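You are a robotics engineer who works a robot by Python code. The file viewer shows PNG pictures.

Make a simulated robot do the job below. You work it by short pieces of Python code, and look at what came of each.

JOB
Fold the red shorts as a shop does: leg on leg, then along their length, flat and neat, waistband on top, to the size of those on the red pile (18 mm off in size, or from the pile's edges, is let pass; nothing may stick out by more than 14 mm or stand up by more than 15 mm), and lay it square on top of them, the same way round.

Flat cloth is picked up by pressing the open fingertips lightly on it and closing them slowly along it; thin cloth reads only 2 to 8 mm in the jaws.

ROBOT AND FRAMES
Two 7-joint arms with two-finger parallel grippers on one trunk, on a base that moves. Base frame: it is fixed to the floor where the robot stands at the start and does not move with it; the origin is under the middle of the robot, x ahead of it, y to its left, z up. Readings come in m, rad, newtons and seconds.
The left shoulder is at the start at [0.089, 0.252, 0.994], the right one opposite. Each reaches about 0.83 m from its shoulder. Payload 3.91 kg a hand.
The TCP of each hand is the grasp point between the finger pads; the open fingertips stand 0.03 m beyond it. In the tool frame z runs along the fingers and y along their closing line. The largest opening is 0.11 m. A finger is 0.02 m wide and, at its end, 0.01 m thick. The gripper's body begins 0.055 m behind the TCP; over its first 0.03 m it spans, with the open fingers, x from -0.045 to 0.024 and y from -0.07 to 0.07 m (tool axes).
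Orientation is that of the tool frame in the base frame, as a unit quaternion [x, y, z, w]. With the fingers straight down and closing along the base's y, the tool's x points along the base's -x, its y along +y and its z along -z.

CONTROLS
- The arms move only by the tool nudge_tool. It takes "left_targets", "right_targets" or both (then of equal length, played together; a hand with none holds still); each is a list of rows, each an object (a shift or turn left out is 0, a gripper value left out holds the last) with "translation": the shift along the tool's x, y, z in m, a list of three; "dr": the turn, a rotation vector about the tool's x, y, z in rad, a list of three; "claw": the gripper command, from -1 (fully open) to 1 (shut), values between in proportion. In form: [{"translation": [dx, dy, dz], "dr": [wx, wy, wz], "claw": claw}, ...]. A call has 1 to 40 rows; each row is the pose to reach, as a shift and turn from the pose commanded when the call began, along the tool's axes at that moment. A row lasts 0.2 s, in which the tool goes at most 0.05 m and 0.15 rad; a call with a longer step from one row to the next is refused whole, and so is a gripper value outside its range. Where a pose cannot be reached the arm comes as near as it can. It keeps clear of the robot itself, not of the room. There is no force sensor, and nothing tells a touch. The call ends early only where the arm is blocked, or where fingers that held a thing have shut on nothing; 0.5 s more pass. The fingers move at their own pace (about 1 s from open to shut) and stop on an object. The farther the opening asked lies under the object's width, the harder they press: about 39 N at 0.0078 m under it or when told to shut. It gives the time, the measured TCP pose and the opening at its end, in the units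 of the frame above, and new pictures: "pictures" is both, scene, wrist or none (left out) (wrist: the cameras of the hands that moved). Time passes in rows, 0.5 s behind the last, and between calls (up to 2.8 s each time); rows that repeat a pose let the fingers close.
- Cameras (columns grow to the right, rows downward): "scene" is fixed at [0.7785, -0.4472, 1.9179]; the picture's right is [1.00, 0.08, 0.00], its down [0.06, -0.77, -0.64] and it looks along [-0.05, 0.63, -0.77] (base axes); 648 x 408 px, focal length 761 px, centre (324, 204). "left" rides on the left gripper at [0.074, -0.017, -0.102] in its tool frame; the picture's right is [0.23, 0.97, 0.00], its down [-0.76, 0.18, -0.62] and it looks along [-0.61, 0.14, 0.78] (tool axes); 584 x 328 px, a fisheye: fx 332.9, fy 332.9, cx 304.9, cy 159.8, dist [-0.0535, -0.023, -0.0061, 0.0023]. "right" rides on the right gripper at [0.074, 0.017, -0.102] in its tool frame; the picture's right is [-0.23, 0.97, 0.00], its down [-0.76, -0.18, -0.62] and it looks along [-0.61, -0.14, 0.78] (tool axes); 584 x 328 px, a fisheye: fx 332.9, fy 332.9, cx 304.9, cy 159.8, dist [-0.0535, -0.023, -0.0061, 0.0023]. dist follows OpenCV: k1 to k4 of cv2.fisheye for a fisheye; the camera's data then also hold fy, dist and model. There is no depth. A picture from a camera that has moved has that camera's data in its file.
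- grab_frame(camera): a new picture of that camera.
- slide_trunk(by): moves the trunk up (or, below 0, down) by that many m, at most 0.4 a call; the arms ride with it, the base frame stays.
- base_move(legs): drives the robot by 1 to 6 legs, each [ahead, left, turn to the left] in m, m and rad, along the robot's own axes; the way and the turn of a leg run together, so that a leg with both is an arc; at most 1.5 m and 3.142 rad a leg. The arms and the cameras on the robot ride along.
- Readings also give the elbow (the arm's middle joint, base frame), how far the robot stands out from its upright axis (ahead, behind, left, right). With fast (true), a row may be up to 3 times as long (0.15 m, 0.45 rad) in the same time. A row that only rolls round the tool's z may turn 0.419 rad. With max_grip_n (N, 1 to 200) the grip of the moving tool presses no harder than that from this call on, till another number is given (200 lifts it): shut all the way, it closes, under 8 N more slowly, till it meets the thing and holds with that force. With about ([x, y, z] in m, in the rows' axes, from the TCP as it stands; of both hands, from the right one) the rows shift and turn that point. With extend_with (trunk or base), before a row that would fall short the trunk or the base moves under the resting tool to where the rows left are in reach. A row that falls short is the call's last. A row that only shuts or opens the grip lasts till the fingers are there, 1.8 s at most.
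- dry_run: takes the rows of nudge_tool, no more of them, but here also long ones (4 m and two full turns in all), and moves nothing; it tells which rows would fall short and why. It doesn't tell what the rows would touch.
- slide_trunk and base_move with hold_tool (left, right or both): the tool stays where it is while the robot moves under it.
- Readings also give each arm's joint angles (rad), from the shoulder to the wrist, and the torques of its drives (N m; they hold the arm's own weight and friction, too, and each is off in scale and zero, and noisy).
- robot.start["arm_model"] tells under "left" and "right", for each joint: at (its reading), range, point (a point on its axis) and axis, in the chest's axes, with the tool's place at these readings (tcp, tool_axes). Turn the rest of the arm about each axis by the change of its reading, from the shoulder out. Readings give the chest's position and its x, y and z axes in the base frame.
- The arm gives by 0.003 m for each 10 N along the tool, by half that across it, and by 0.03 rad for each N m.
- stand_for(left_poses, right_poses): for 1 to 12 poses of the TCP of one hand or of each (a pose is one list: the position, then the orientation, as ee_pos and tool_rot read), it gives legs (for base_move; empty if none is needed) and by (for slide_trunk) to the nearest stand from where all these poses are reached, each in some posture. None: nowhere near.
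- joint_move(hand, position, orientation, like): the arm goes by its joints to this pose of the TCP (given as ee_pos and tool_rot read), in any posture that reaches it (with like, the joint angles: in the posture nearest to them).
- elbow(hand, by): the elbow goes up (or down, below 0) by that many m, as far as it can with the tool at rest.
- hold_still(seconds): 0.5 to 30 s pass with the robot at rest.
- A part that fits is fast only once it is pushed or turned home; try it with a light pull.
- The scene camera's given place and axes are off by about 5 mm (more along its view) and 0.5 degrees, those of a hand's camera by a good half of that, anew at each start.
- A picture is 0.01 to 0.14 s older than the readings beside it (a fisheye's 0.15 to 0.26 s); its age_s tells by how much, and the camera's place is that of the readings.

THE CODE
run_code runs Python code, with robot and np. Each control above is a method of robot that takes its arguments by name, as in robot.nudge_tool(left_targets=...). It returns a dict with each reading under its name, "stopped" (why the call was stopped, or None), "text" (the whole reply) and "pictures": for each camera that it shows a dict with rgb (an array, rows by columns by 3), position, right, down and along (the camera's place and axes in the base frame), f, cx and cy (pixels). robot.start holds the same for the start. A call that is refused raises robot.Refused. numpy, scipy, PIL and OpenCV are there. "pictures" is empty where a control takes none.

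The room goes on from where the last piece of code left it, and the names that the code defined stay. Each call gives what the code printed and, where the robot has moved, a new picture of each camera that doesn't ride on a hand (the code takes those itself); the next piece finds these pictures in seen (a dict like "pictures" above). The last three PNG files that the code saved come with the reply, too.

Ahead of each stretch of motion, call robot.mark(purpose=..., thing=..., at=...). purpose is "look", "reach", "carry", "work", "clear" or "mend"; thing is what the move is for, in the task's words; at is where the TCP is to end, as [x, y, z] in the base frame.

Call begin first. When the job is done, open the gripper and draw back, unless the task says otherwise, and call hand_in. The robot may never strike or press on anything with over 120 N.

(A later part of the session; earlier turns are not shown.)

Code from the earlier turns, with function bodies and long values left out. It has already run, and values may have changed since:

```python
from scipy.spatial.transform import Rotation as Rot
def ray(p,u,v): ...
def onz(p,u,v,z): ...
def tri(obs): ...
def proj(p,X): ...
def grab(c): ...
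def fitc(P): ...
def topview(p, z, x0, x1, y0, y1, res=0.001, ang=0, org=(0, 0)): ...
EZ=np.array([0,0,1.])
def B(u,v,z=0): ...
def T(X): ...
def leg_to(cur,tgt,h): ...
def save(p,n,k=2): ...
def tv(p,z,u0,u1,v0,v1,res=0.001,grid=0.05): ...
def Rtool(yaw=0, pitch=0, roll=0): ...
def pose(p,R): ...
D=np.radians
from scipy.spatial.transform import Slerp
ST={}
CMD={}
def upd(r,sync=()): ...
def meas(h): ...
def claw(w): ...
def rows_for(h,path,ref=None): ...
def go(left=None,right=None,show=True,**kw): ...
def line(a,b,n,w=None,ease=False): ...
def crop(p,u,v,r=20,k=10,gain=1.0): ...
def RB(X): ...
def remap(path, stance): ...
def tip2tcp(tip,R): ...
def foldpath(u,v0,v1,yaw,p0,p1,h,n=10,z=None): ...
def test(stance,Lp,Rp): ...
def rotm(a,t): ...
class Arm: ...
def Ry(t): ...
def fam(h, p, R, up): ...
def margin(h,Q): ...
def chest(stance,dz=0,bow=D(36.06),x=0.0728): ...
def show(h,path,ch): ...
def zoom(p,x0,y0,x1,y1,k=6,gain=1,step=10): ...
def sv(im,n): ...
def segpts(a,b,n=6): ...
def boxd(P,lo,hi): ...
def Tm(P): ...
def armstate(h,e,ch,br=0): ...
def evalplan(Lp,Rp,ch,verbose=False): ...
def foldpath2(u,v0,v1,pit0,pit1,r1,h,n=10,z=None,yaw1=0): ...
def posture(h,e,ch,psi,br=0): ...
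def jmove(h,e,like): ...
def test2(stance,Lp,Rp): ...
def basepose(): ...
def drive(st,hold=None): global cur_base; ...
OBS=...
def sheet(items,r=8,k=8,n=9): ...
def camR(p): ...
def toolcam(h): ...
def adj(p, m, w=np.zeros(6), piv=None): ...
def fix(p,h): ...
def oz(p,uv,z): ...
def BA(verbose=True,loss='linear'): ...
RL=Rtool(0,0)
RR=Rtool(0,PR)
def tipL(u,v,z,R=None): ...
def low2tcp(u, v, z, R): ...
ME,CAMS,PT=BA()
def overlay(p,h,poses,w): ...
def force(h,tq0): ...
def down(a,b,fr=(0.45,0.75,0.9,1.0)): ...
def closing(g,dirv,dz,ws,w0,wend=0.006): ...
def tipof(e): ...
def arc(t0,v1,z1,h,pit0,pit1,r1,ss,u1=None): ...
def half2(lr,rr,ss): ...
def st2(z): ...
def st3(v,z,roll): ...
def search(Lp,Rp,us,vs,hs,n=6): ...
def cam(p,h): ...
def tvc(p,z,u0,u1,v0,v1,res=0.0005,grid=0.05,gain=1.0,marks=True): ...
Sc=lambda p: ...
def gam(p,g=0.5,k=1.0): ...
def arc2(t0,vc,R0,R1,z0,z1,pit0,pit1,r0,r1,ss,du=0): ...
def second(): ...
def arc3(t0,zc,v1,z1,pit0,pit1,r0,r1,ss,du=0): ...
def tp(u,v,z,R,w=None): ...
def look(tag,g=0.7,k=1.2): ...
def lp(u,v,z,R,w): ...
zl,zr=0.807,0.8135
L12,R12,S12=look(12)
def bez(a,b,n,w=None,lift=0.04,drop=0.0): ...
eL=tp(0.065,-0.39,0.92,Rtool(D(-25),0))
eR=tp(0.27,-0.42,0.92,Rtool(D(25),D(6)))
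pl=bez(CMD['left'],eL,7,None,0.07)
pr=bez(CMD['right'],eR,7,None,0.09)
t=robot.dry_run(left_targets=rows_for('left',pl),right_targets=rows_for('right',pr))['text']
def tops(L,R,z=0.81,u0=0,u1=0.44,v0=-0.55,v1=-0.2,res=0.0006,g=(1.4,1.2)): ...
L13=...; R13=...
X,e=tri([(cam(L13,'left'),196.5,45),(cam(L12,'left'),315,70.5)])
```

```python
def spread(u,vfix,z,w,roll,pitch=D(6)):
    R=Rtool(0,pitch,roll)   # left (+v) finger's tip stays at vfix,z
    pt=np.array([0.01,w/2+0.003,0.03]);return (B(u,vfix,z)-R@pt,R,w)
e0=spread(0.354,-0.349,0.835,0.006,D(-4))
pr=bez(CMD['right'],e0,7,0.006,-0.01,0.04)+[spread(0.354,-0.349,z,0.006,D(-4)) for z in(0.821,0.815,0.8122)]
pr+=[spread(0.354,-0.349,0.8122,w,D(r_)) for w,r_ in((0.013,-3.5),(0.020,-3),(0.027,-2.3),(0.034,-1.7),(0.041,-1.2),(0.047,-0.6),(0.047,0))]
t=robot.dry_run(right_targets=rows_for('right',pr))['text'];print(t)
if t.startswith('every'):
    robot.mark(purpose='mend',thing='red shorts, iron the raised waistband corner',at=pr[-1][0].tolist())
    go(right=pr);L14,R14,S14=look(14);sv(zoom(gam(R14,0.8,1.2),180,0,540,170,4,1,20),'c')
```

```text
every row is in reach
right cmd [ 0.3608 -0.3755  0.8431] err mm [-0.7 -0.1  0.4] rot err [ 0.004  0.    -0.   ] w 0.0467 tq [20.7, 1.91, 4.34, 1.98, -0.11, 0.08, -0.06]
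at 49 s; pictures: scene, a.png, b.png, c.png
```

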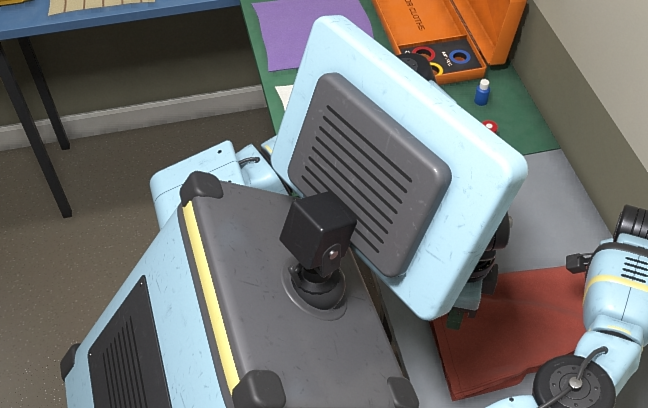

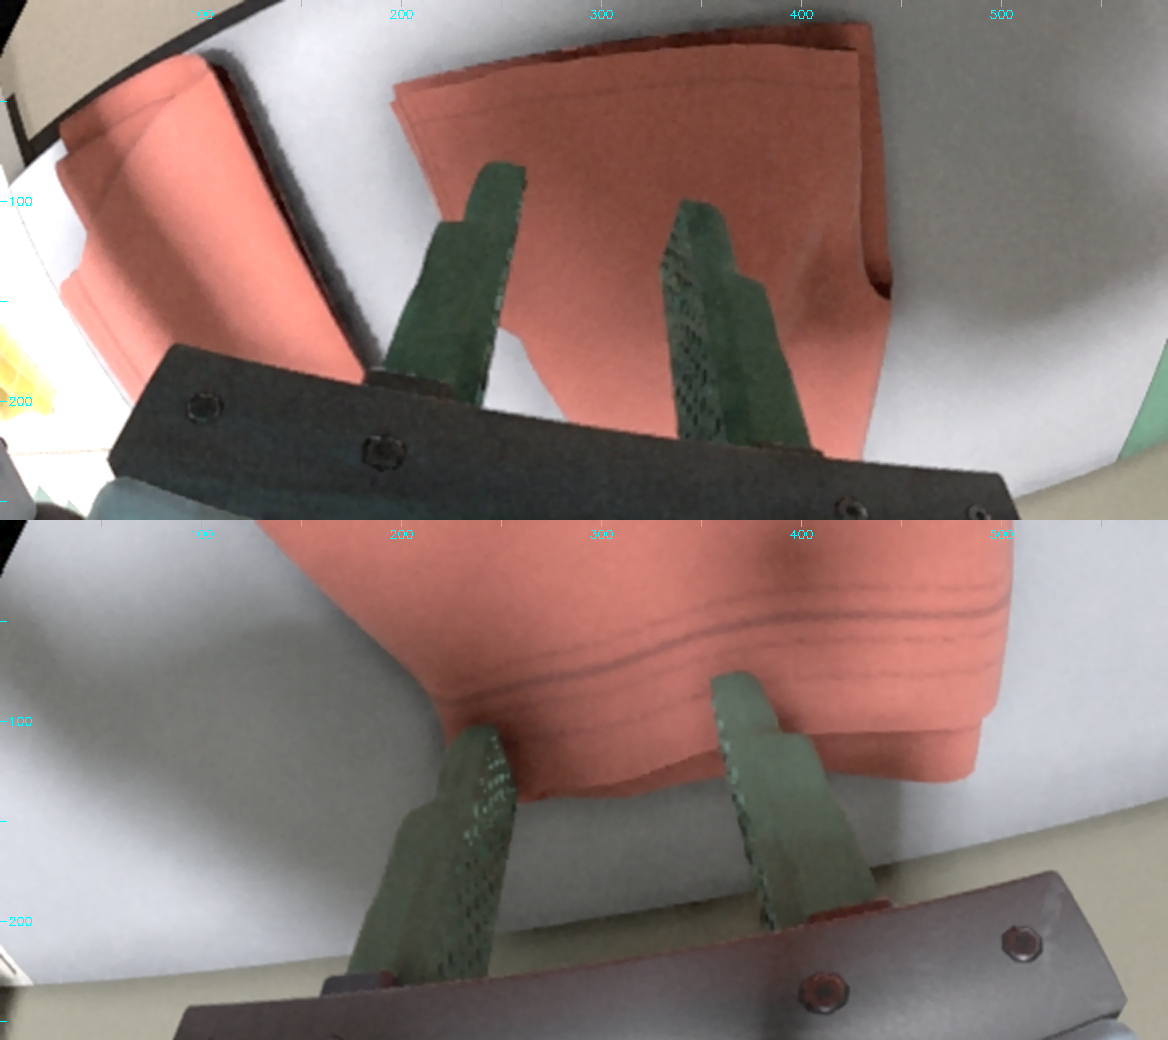

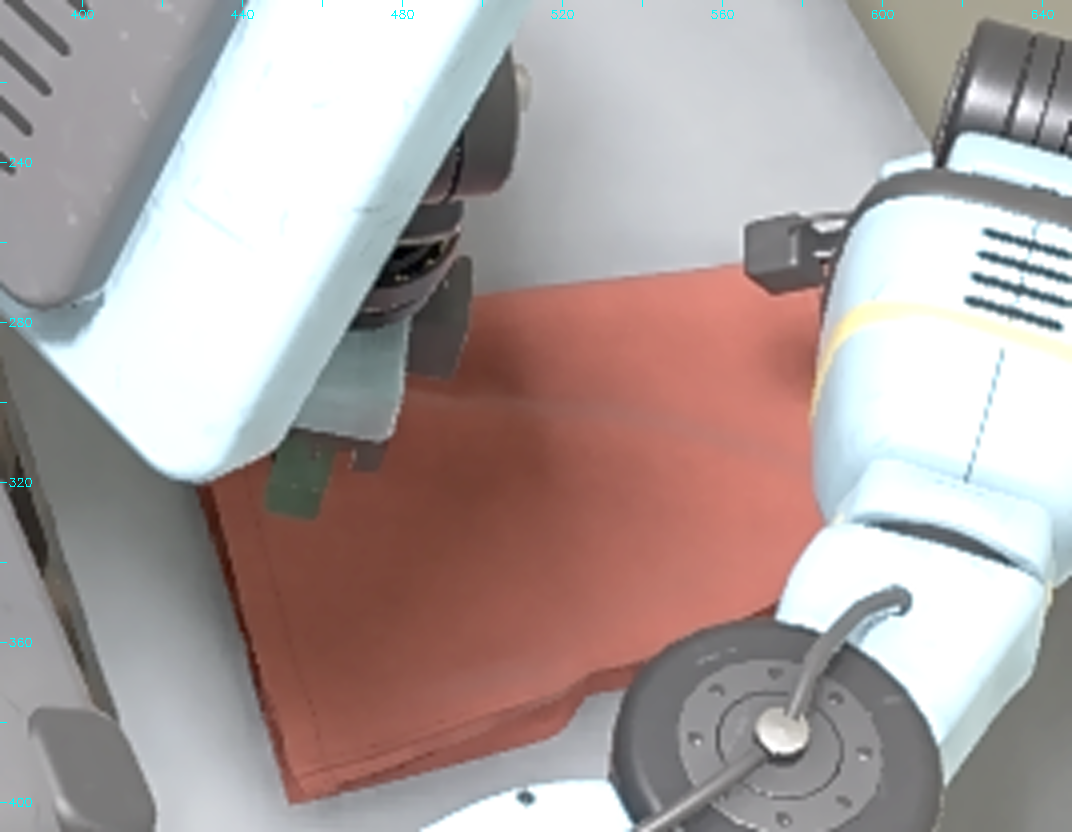

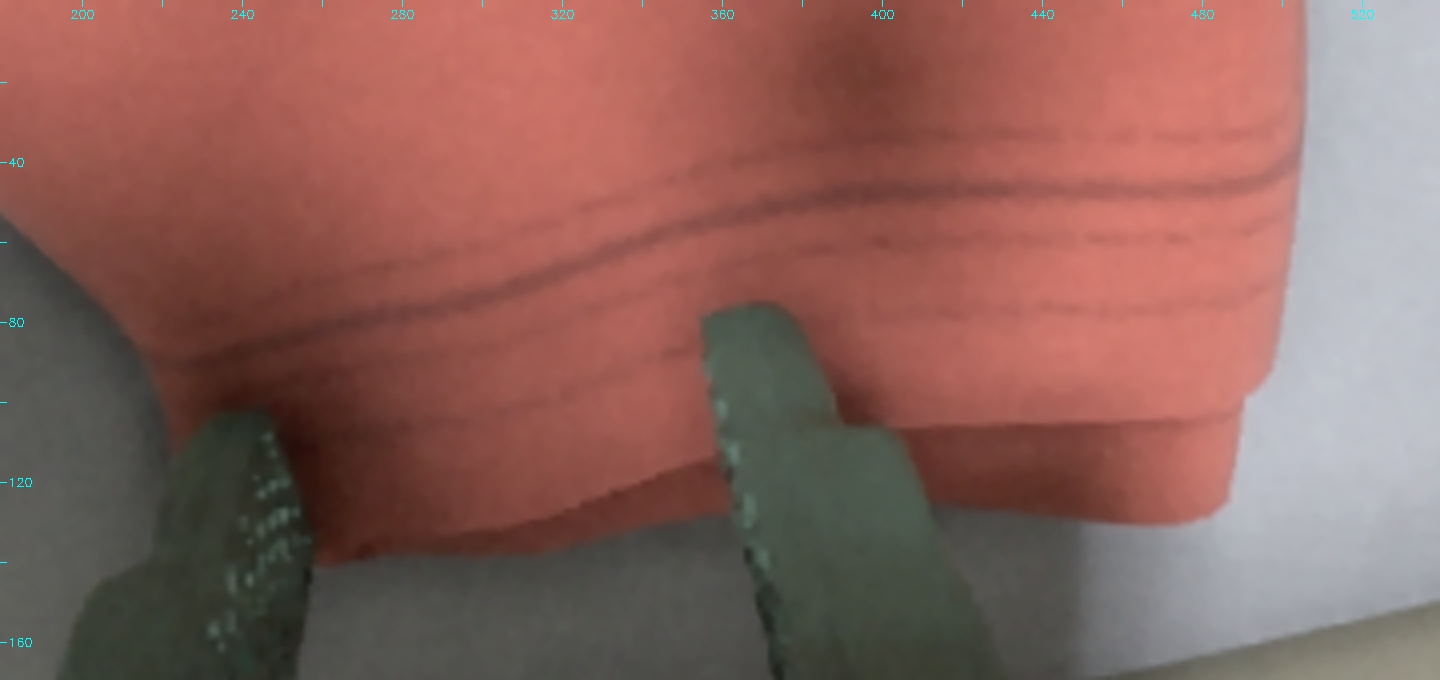

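```python
RL2=Rtool(D(-93),D(10));RR2=Rtool(D(87),D(10))
eL=tp(0.182,-0.295,0.90,RL2);eR=tp(0.176,-0.455,0.90,RR2)
pl=bez(CMD['left'],eL,13,0.07,0.0,0.02);pr=bez(CMD['right'],eR,13,None,0.12,0.03)
pr=[(p_[0],p_[1],0.047 if i<2 else 0.07) for i,p_ in enumerate(pr)]
gl=tp(0.182,-0.318,0.808,RL2);gr=tp(0.176,-0.43,0.812,RR2)
t=robot.dry_run(left_targets=rows_for('left',pl+[gl]),right_targets=rows_for('right',pr+[gr]))['text'];print(t)
print([round(float(np.linalg.norm(a[0]-b[0])),3) for a,b in zip(pl,pr)])
if t.startswith('every'):
    robot.mark(purpose='reach',thing='red shorts, at the second fold line',at=eL[0].tolist())
    go(pl,pr);L15,R15,S15=look(15);tops(L15,R15);print(T(ST['right_elbow']),T(ST['left_elbow']))
```

```text
every row is in reach
[0.302, 0.283, 0.259, 0.231, 0.202, 0.176, 0.155, 0.144, 0.143, 0.149, 0.159, 0.167, 0.171]
left cmd [ 0.1823 -0.2898  0.9295] err mm [0.3 0.2 0.1] rot err [-0.001  0.    -0.002] w 0.0699 tq [17.92, 0.17, 8.69, -0.5, -0.04, 0.19, 0.1]
right cmd [ 0.1757 -0.4602  0.9295] err mm [-1.1  0.3  0.2] rot err [ 0.003 -0.001 -0.003] w 0.0699 tq [15.72, 1.2, 6.92, 1.51, -0.13, 0.3, 0.0]
[ 0.1067 -0.7891  1.0599] [0.0474 0.0028 1.022 ]
at 52 s; pictures: scene, a.png, b.png, c.png
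```

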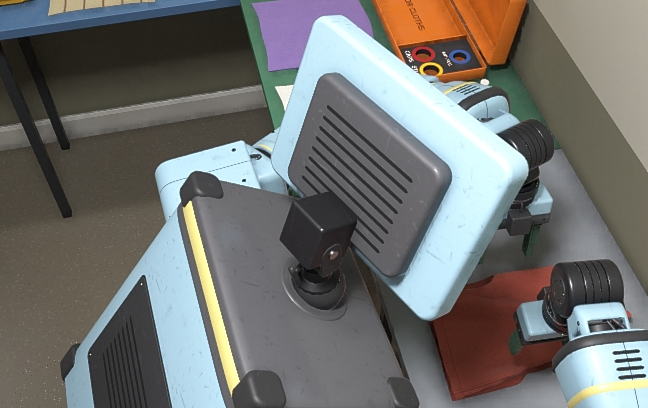

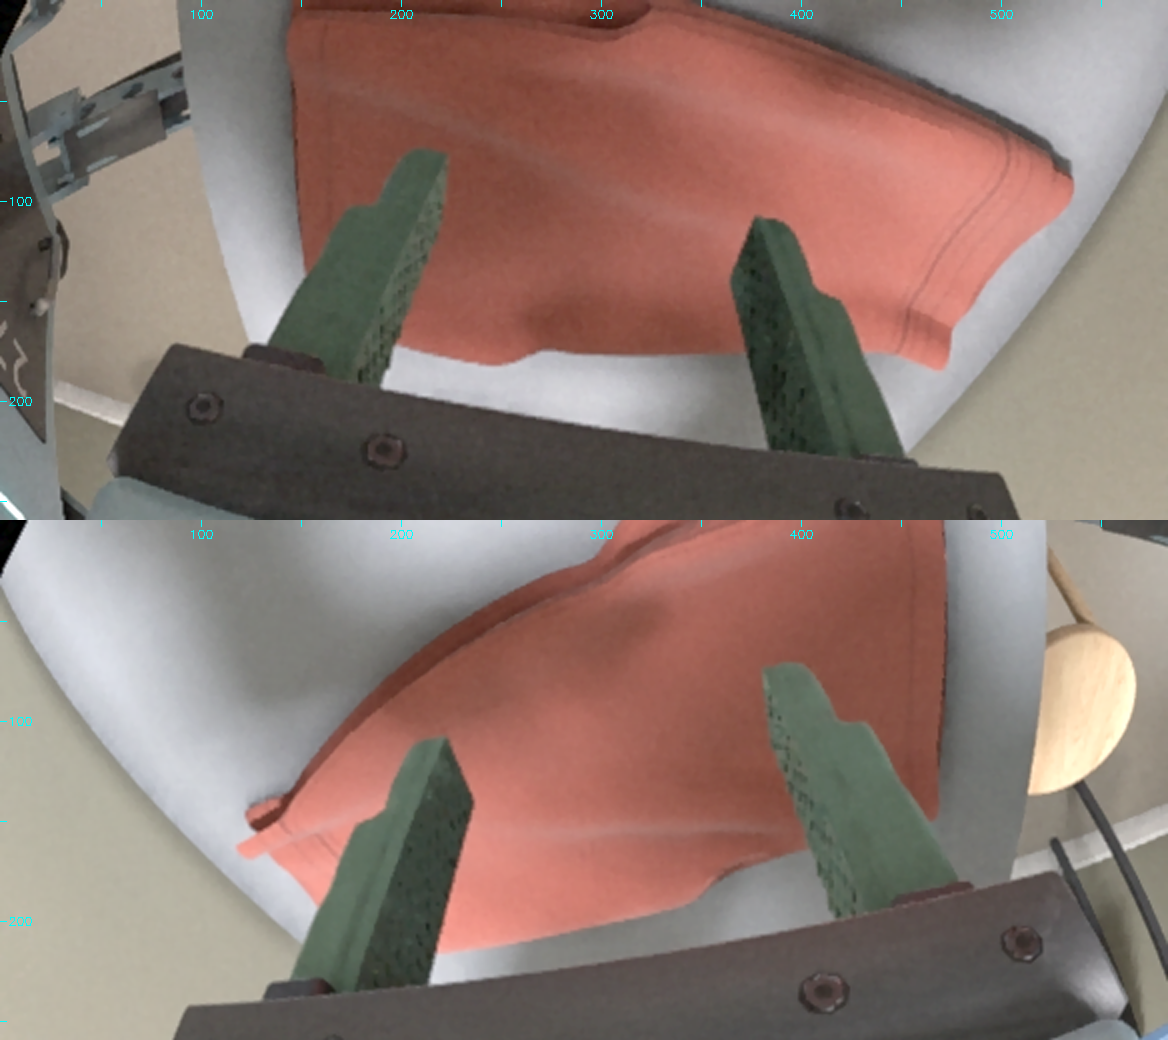

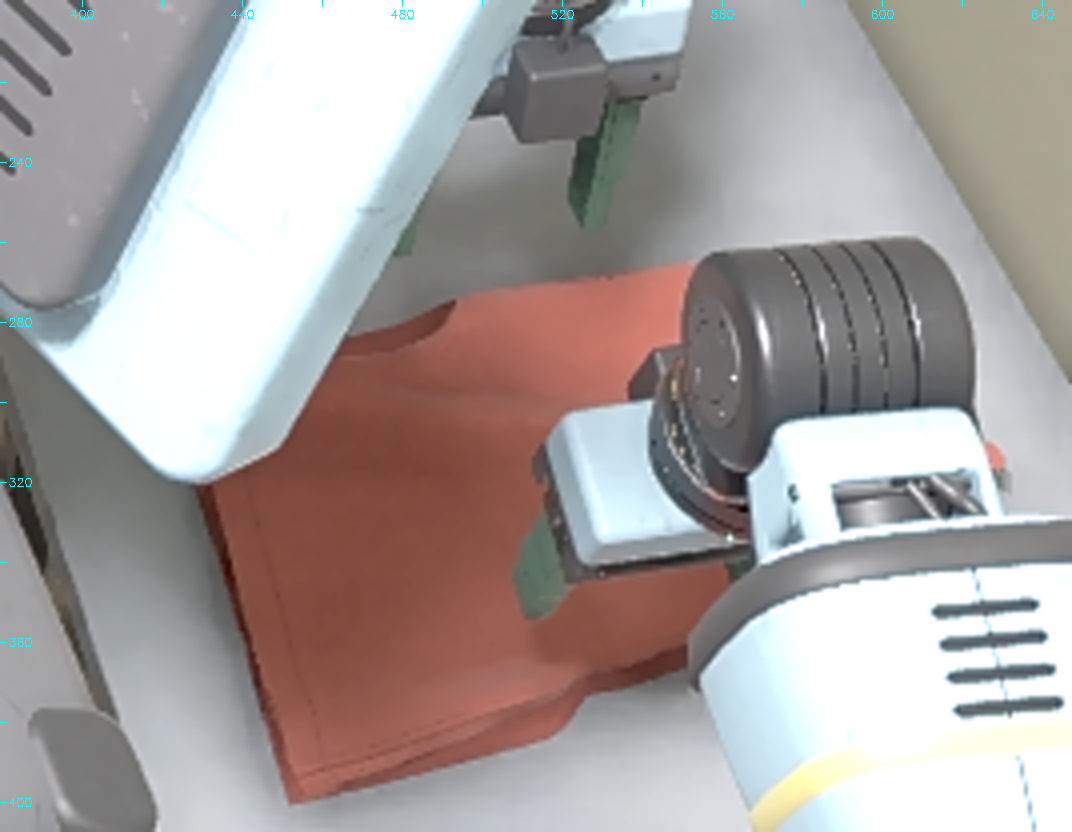

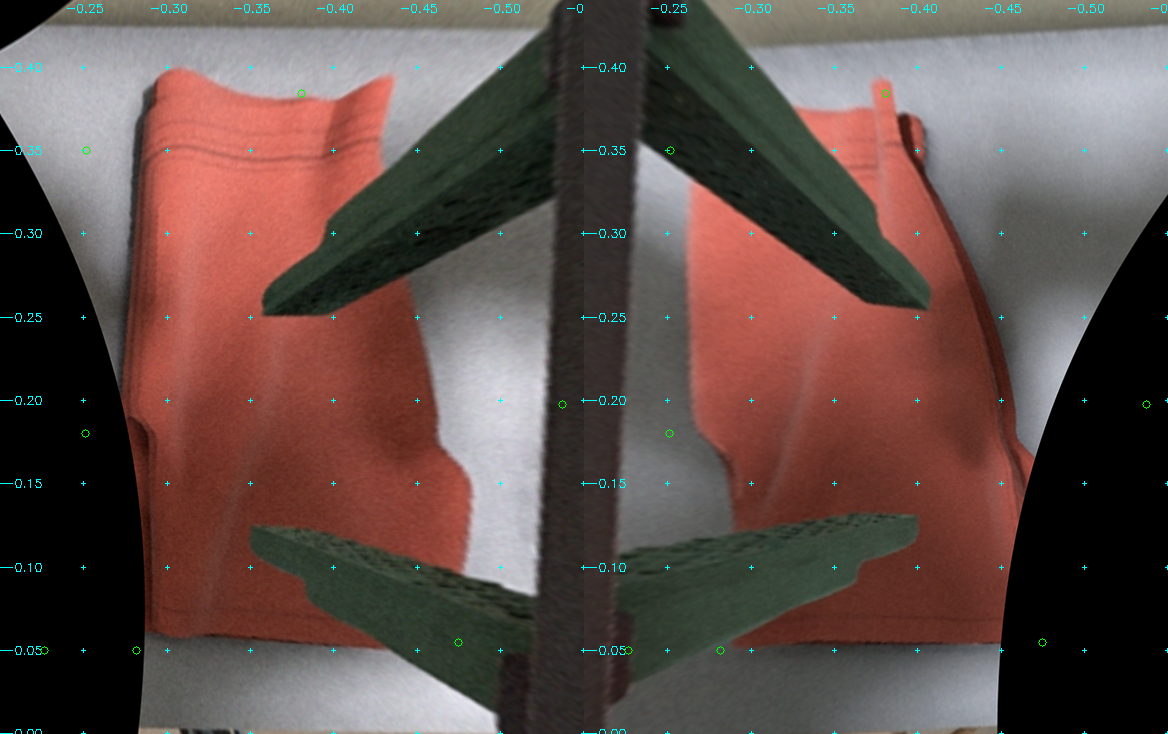

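```python
cl,cr_=cam(L15,'left'),cam(R15,'right')
sv(zoom(gam(L15,0.8,1.2),420,40,560,200,6,1,10),'a');sv(zoom(gam(R15,0.8,1.2),100,100,200,220,8,1,10),'b')
for n,a,b in(('corner',(472,185),(119,165)),('kink',(250,183),(315,3)),('inner hem top',(144,18),(468,149))):
    X,e=tri([(cl,*a),(cr_,*b)]);print(n,T(X),e)
print('low waist corner',oz(cr_,(124,143),0.807))
print('waist top edge mid',[oz(cl,uv,0.812) for uv in((480,148),(492,132),(510,112))])
X,e=tri([(cl,323,4),(cam(L14,'left'),445,149)]);print('crotch',T(X),e)
```

```text
corner [ 0.363  -0.4021  0.8373] [0.0023306579467701222, 0.002330657946770295]
kink [ 0.1582 -0.4705  0.8186] [0.004658454514999389, 0.004658454514999278]
inner hem top [ 0.0587 -0.2997  0.816 ] [0.0028384422385307902, 0.002838442238530733]
low waist corner [ 0.3668 -0.4018  0.807 ]
waist top edge mid [array([ 0.3694, -0.3772,  0.812 ]), array([ 0.3706, -0.3543,  0.812 ]), array([ 0.3763, -0.3263,  0.812 ])]
crotch [ 0.1889 -0.2765  0.8159] [0.0008926765473337161, 0.0008926765473337379]
at 52 s; pictures: a.png, b.png
```

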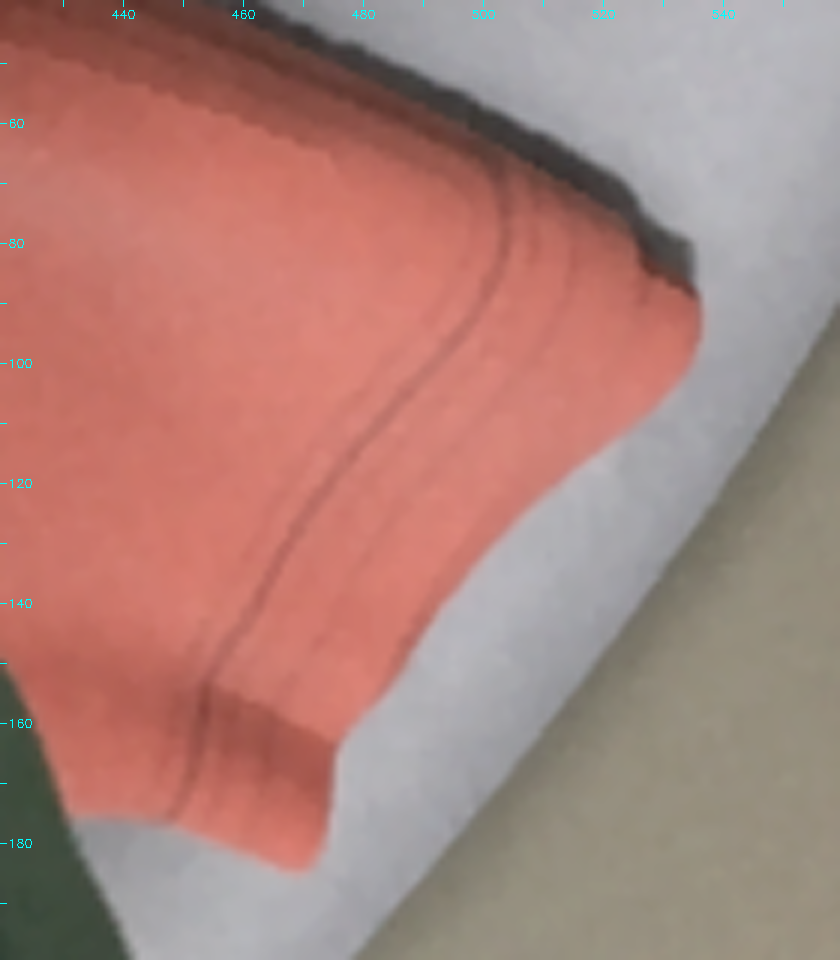

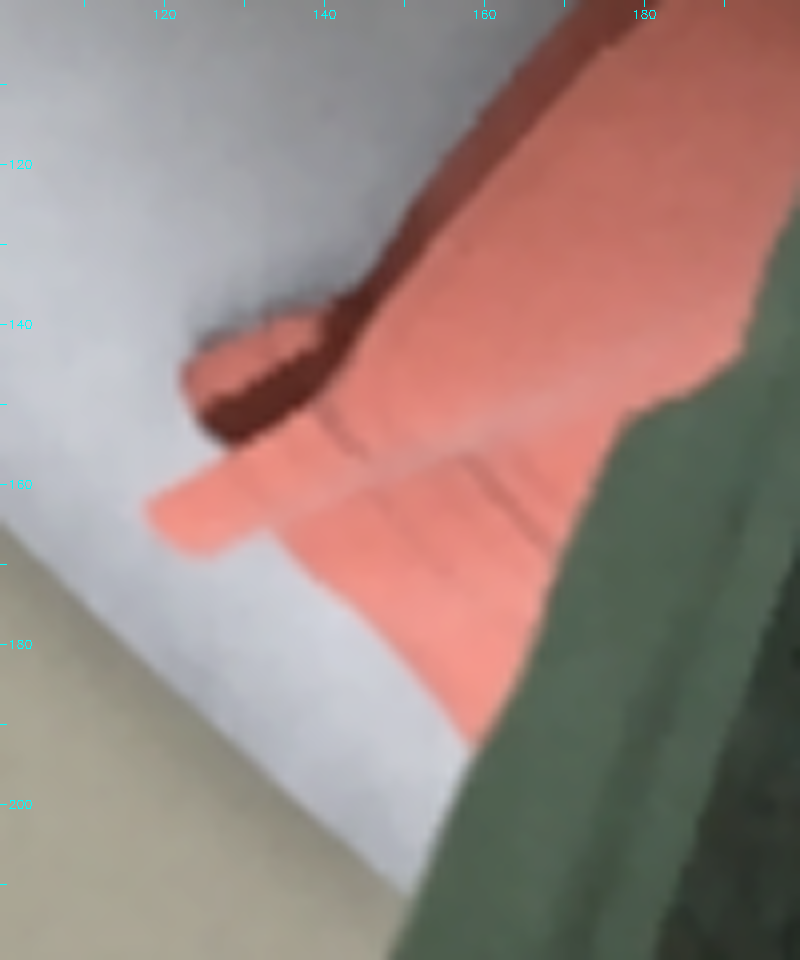

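```python
a=[tvc(p,0.825,-0.04,0.24,-0.77,-0.50,0.0005,0.02,g,False) for p,g in((CAMS['R1'],1.2),(CAMS['R3'],1.1),(cam(L13,'left'),1.0),(cam(L12,'left'),1.0))]
sv(np.vstack([np.hstack(a[:2]),np.hstack(a[2:])]),'a')
c13=cam(L13,'left')
for n,uv in(('pH',(28,82)),('pH2',(29.5,62.5))):
    X,e=tri([(c13,uv[0]+.5,uv[1]+.5)]+[(CAMS[k],o[0]+.5,o[1]+.5) for k,o in OBS[n].items()]);print(n,T(X),e)
sv(zoom(gam(L13,0.7,1.0),10,10,210,210,5,1,10),'b')
```

```text
pH [ 0.0087 -0.6749  0.8236] [0.0012237527909877898, 0.0010170216872590718, 0.0022184514671437527, 0.0006244976751855628, 0.0005587163256310859]
pH2 [-0.0086 -0.6605  0.8209] [0.002534102075543019, 0.00035801956686843886, 0.0018379045818345526, 0.0024020337724821824, 0.0009140667544905423]
at 52 s; pictures: a.png, b.png
```

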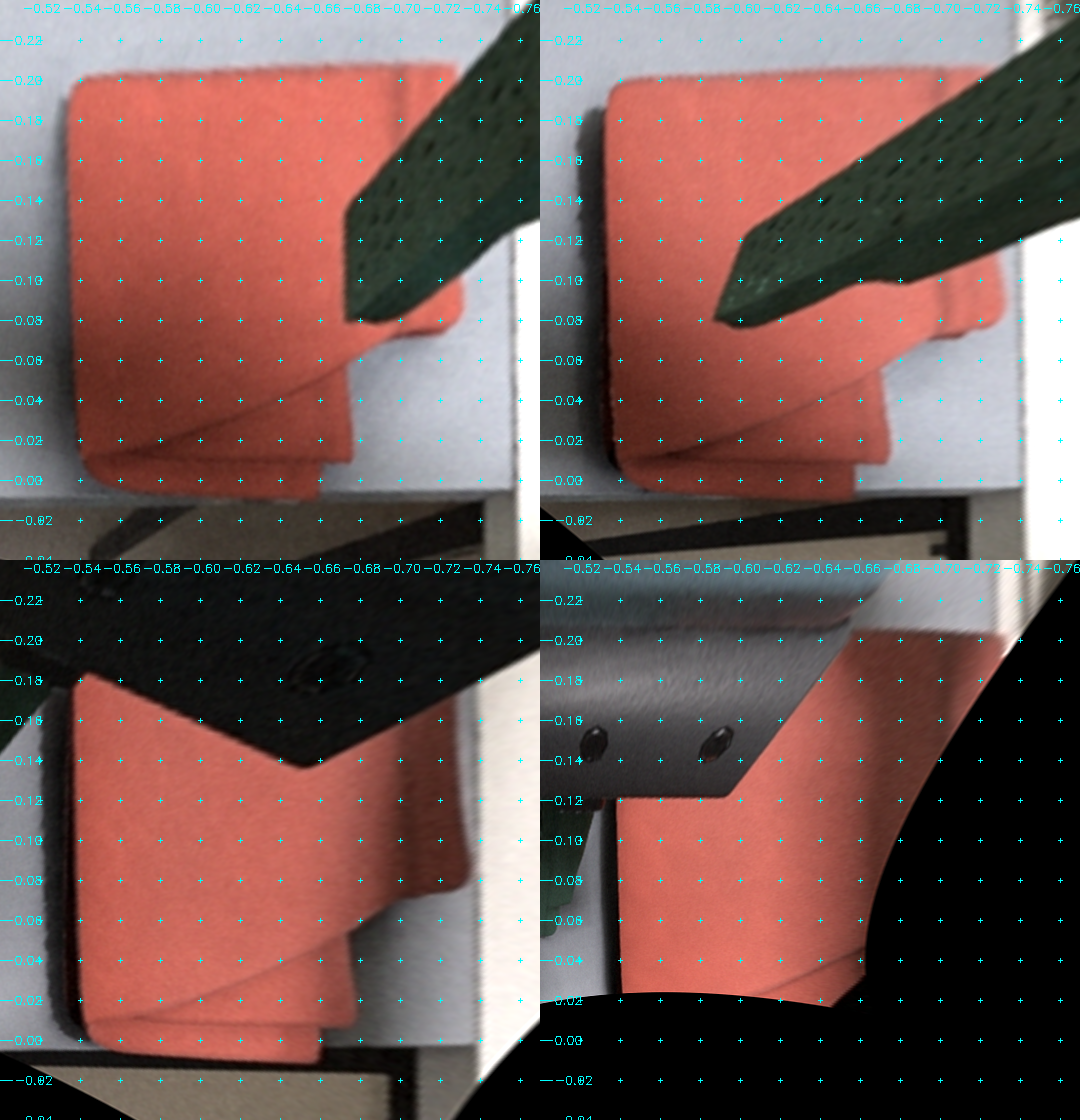

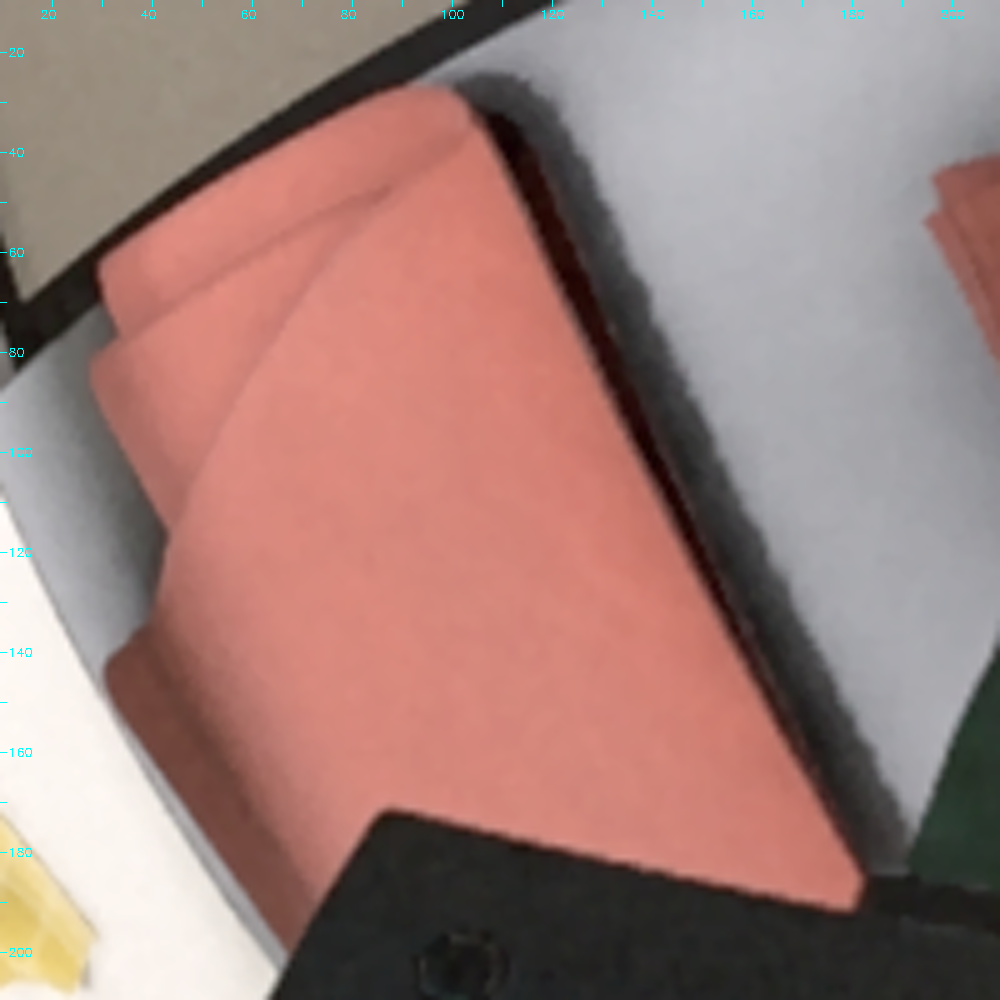

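```python
W2=0.07
gL=low2tcp(0.1775,-0.308,0.8025,RL2);gR=low2tcp(0.168,-0.438,0.808,RR2)
def descend(a,b,n=6):
    out=[]
    for s in (0.2,0.45,0.68,0.84,0.93,0.975,1.0):
        k=min(1,s/0.75);p=a[0]+(b[0]-a[0])*k;p[2]=a[0][2]+(b[0][2]-a[0][2])*s;out.append((p,b[1]))
    return out
TQ={h:list(ST[h+'_joint torques']) for h in('left','right')}
robot.mark(purpose='reach',thing='red shorts, at the second fold line',at=gL[0].tolist())
go(descend(CMD['left'],gL),descend(CMD['right'],gR));print([force(h,TQ[h]) for h in TQ]);L16,R16,S16=look(16)
```

```text
left cmd [ 0.1773 -0.3126  0.8338] err mm [ 0.4 -0.3  1.3] rot err [ 0.002  0.001 -0.   ] w 0.0699 tq [16.41, -0.21, 8.06, 0.04, -0.11, 0.15, -0.08]
right cmd [ 0.1682 -0.4334  0.8393] err mm [-0.5 -0.1  0.5] rot err [0.002 0.001 0.003] w 0.0697 tq [15.78, 1.22, 7.0, 2.71, -0.01, 0.2, -0.09]
[2.8, -0.1]
at 54 s; pictures: scene, a.png, b.png
```

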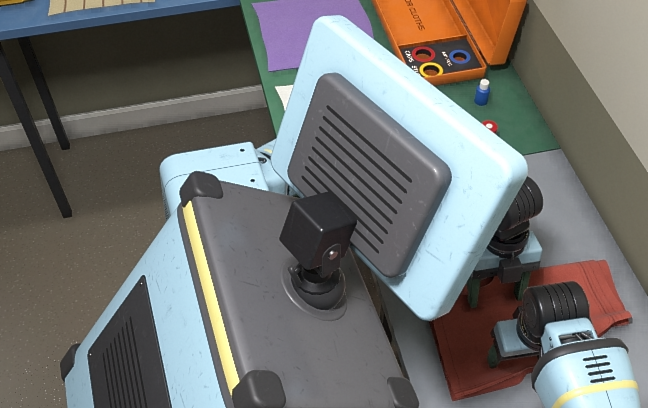

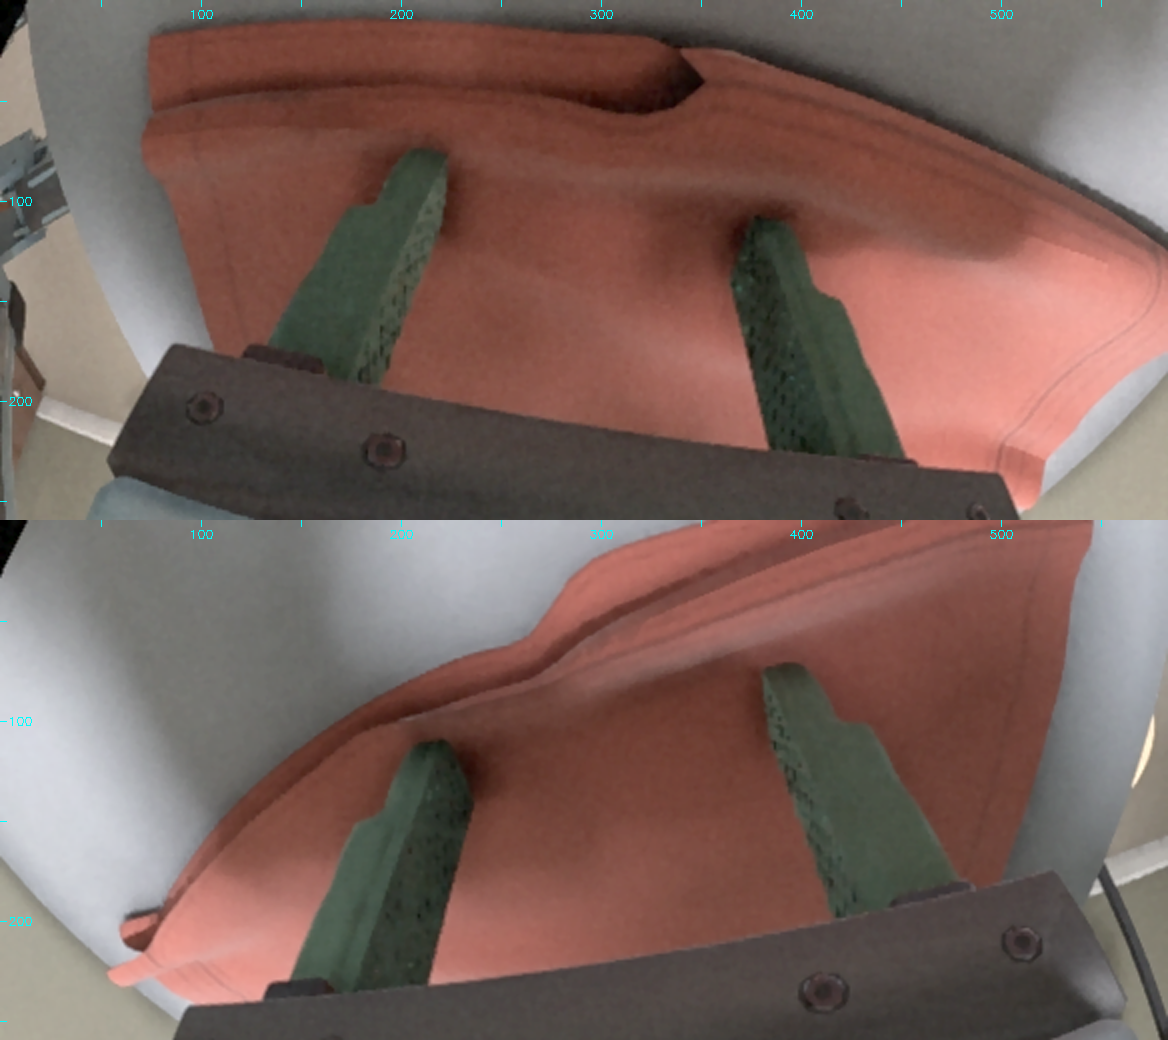

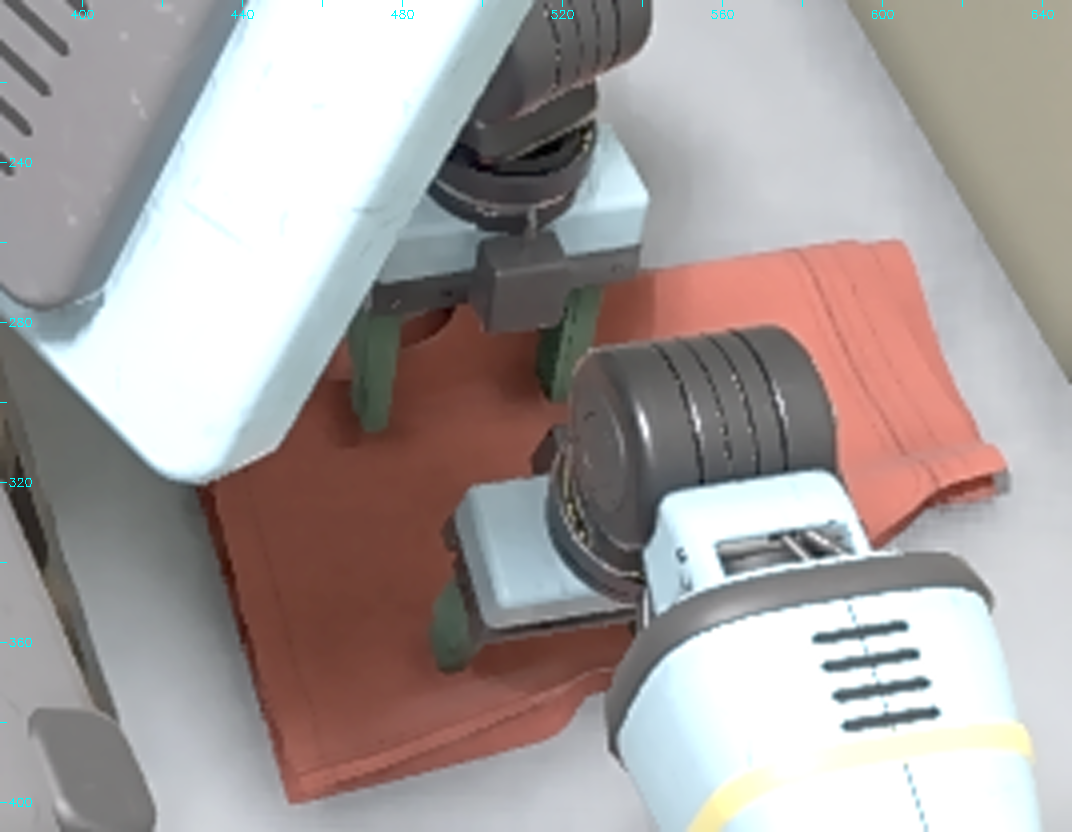

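```python
gL=low2tcp(0.1775,-0.308,0.8007,RL2);gR=low2tcp(0.168,-0.438,0.8043,RR2)
ws=[0.07,0.07,0.065,0.059,0.053,0.047]
robot.mark(purpose='work',thing='red shorts, pinch the second fold line',at=gL[0].tolist())
go([(gL[0],gL[1],w) for w in ws],[(gR[0],gR[1],w) for w in ws]);print([force(h,TQ[h]) for h in TQ]);L17,R17,S17=look(17)
```

```text
left cmd [ 0.1773 -0.3126  0.832 ] err mm [-0.  -0.6  2.1] rot err [ 0.002 -0.002  0.003] w 0.0459 tq [15.83, -0.04, 7.29, 0.76, 0.04, 0.06, 0.01]
right cmd [ 0.1682 -0.4334  0.8356] err mm [-1.3  0.5  3. ] rot err [-0.003 -0.005  0.002] w 0.0459 tq [13.71, 1.28, 3.96, 3.13, -0.15, 0.2, -0.12]
[4.5, 6.7]
at 57 s; pictures: scene, a.png, b.png
```

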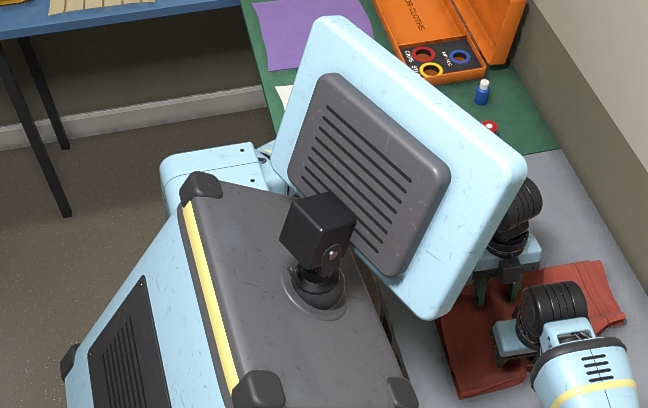

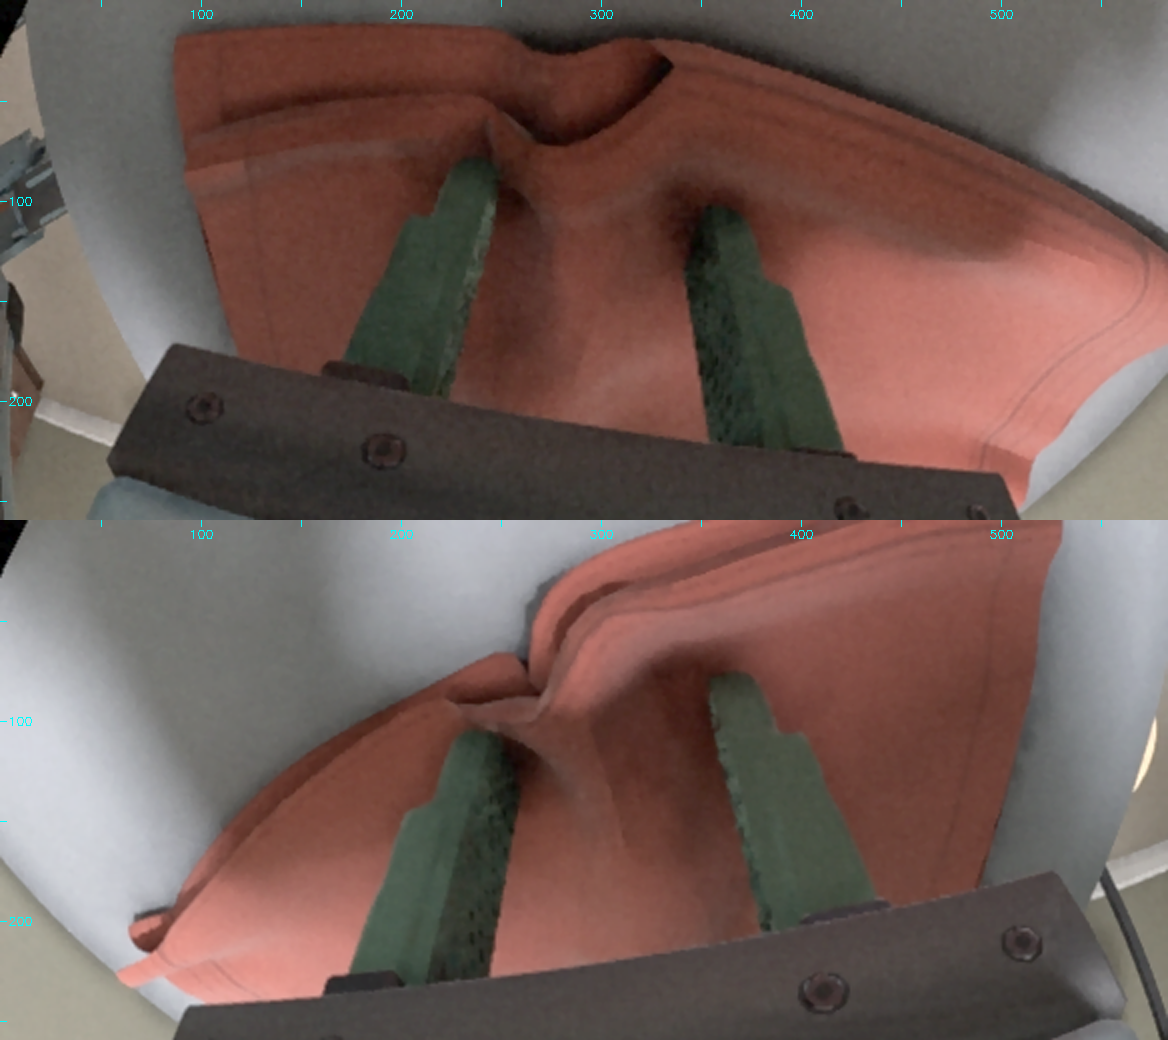

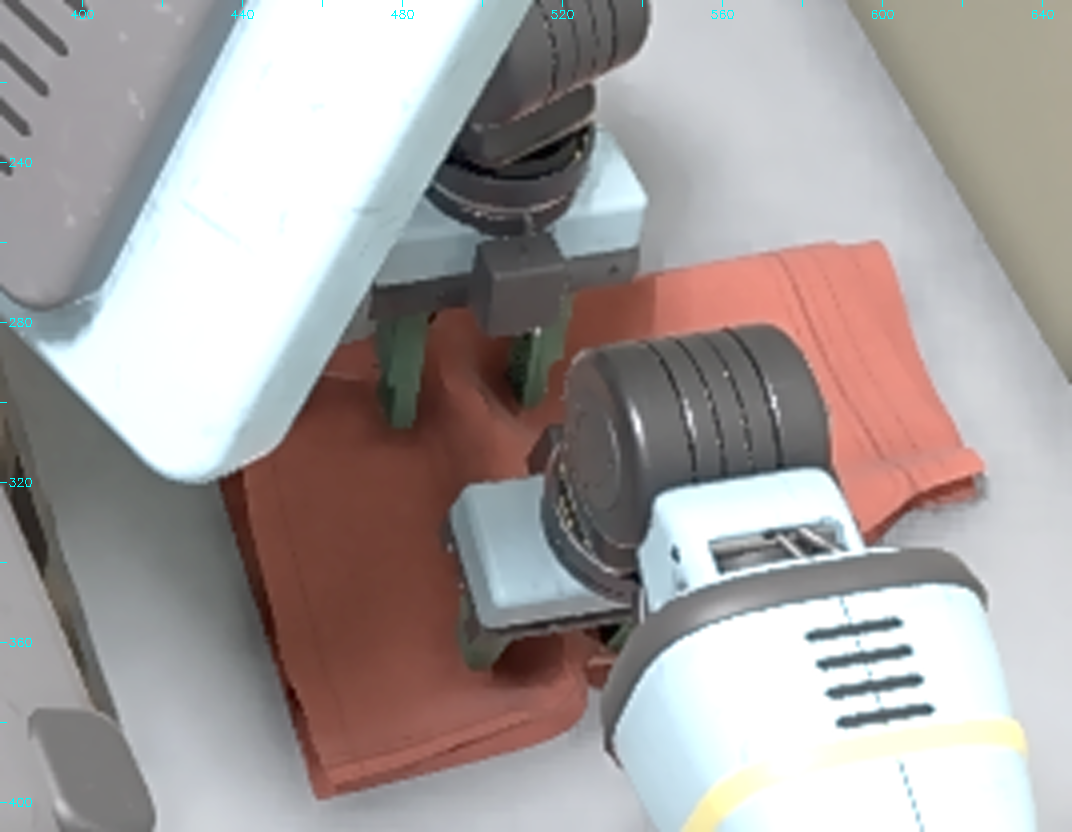

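```python
ws=[0.040,0.034,0.028,0.022,0.016,0.008,0.0,0.0]
go([(gL[0],gL[1],w) for w in ws],[(gR[0],gR[1],w) for w in ws]);print([force(h,TQ[h]) for h in TQ]);L18,R18,S18=look(18)
```

```text
left cmd [ 0.1773 -0.3126  0.832 ] err mm [ 0.1 -0.3  2.3] rot err [-0.003 -0.003  0.003] w 0.01 tq [15.94, 0.8, 7.12, 0.13, -0.15, -0.31, -0.01]
right cmd [ 0.1682 -0.4334  0.8356] err mm [-0.8  0.6  3.3] rot err [ 0.002  0.002 -0.006] w 0.0076 tq [13.51, 2.3, 4.57, 2.42, -0.16, -0.31, -0.17]
[4.7, 6.2]
at 60 s; pictures: scene, a.png, b.png
```

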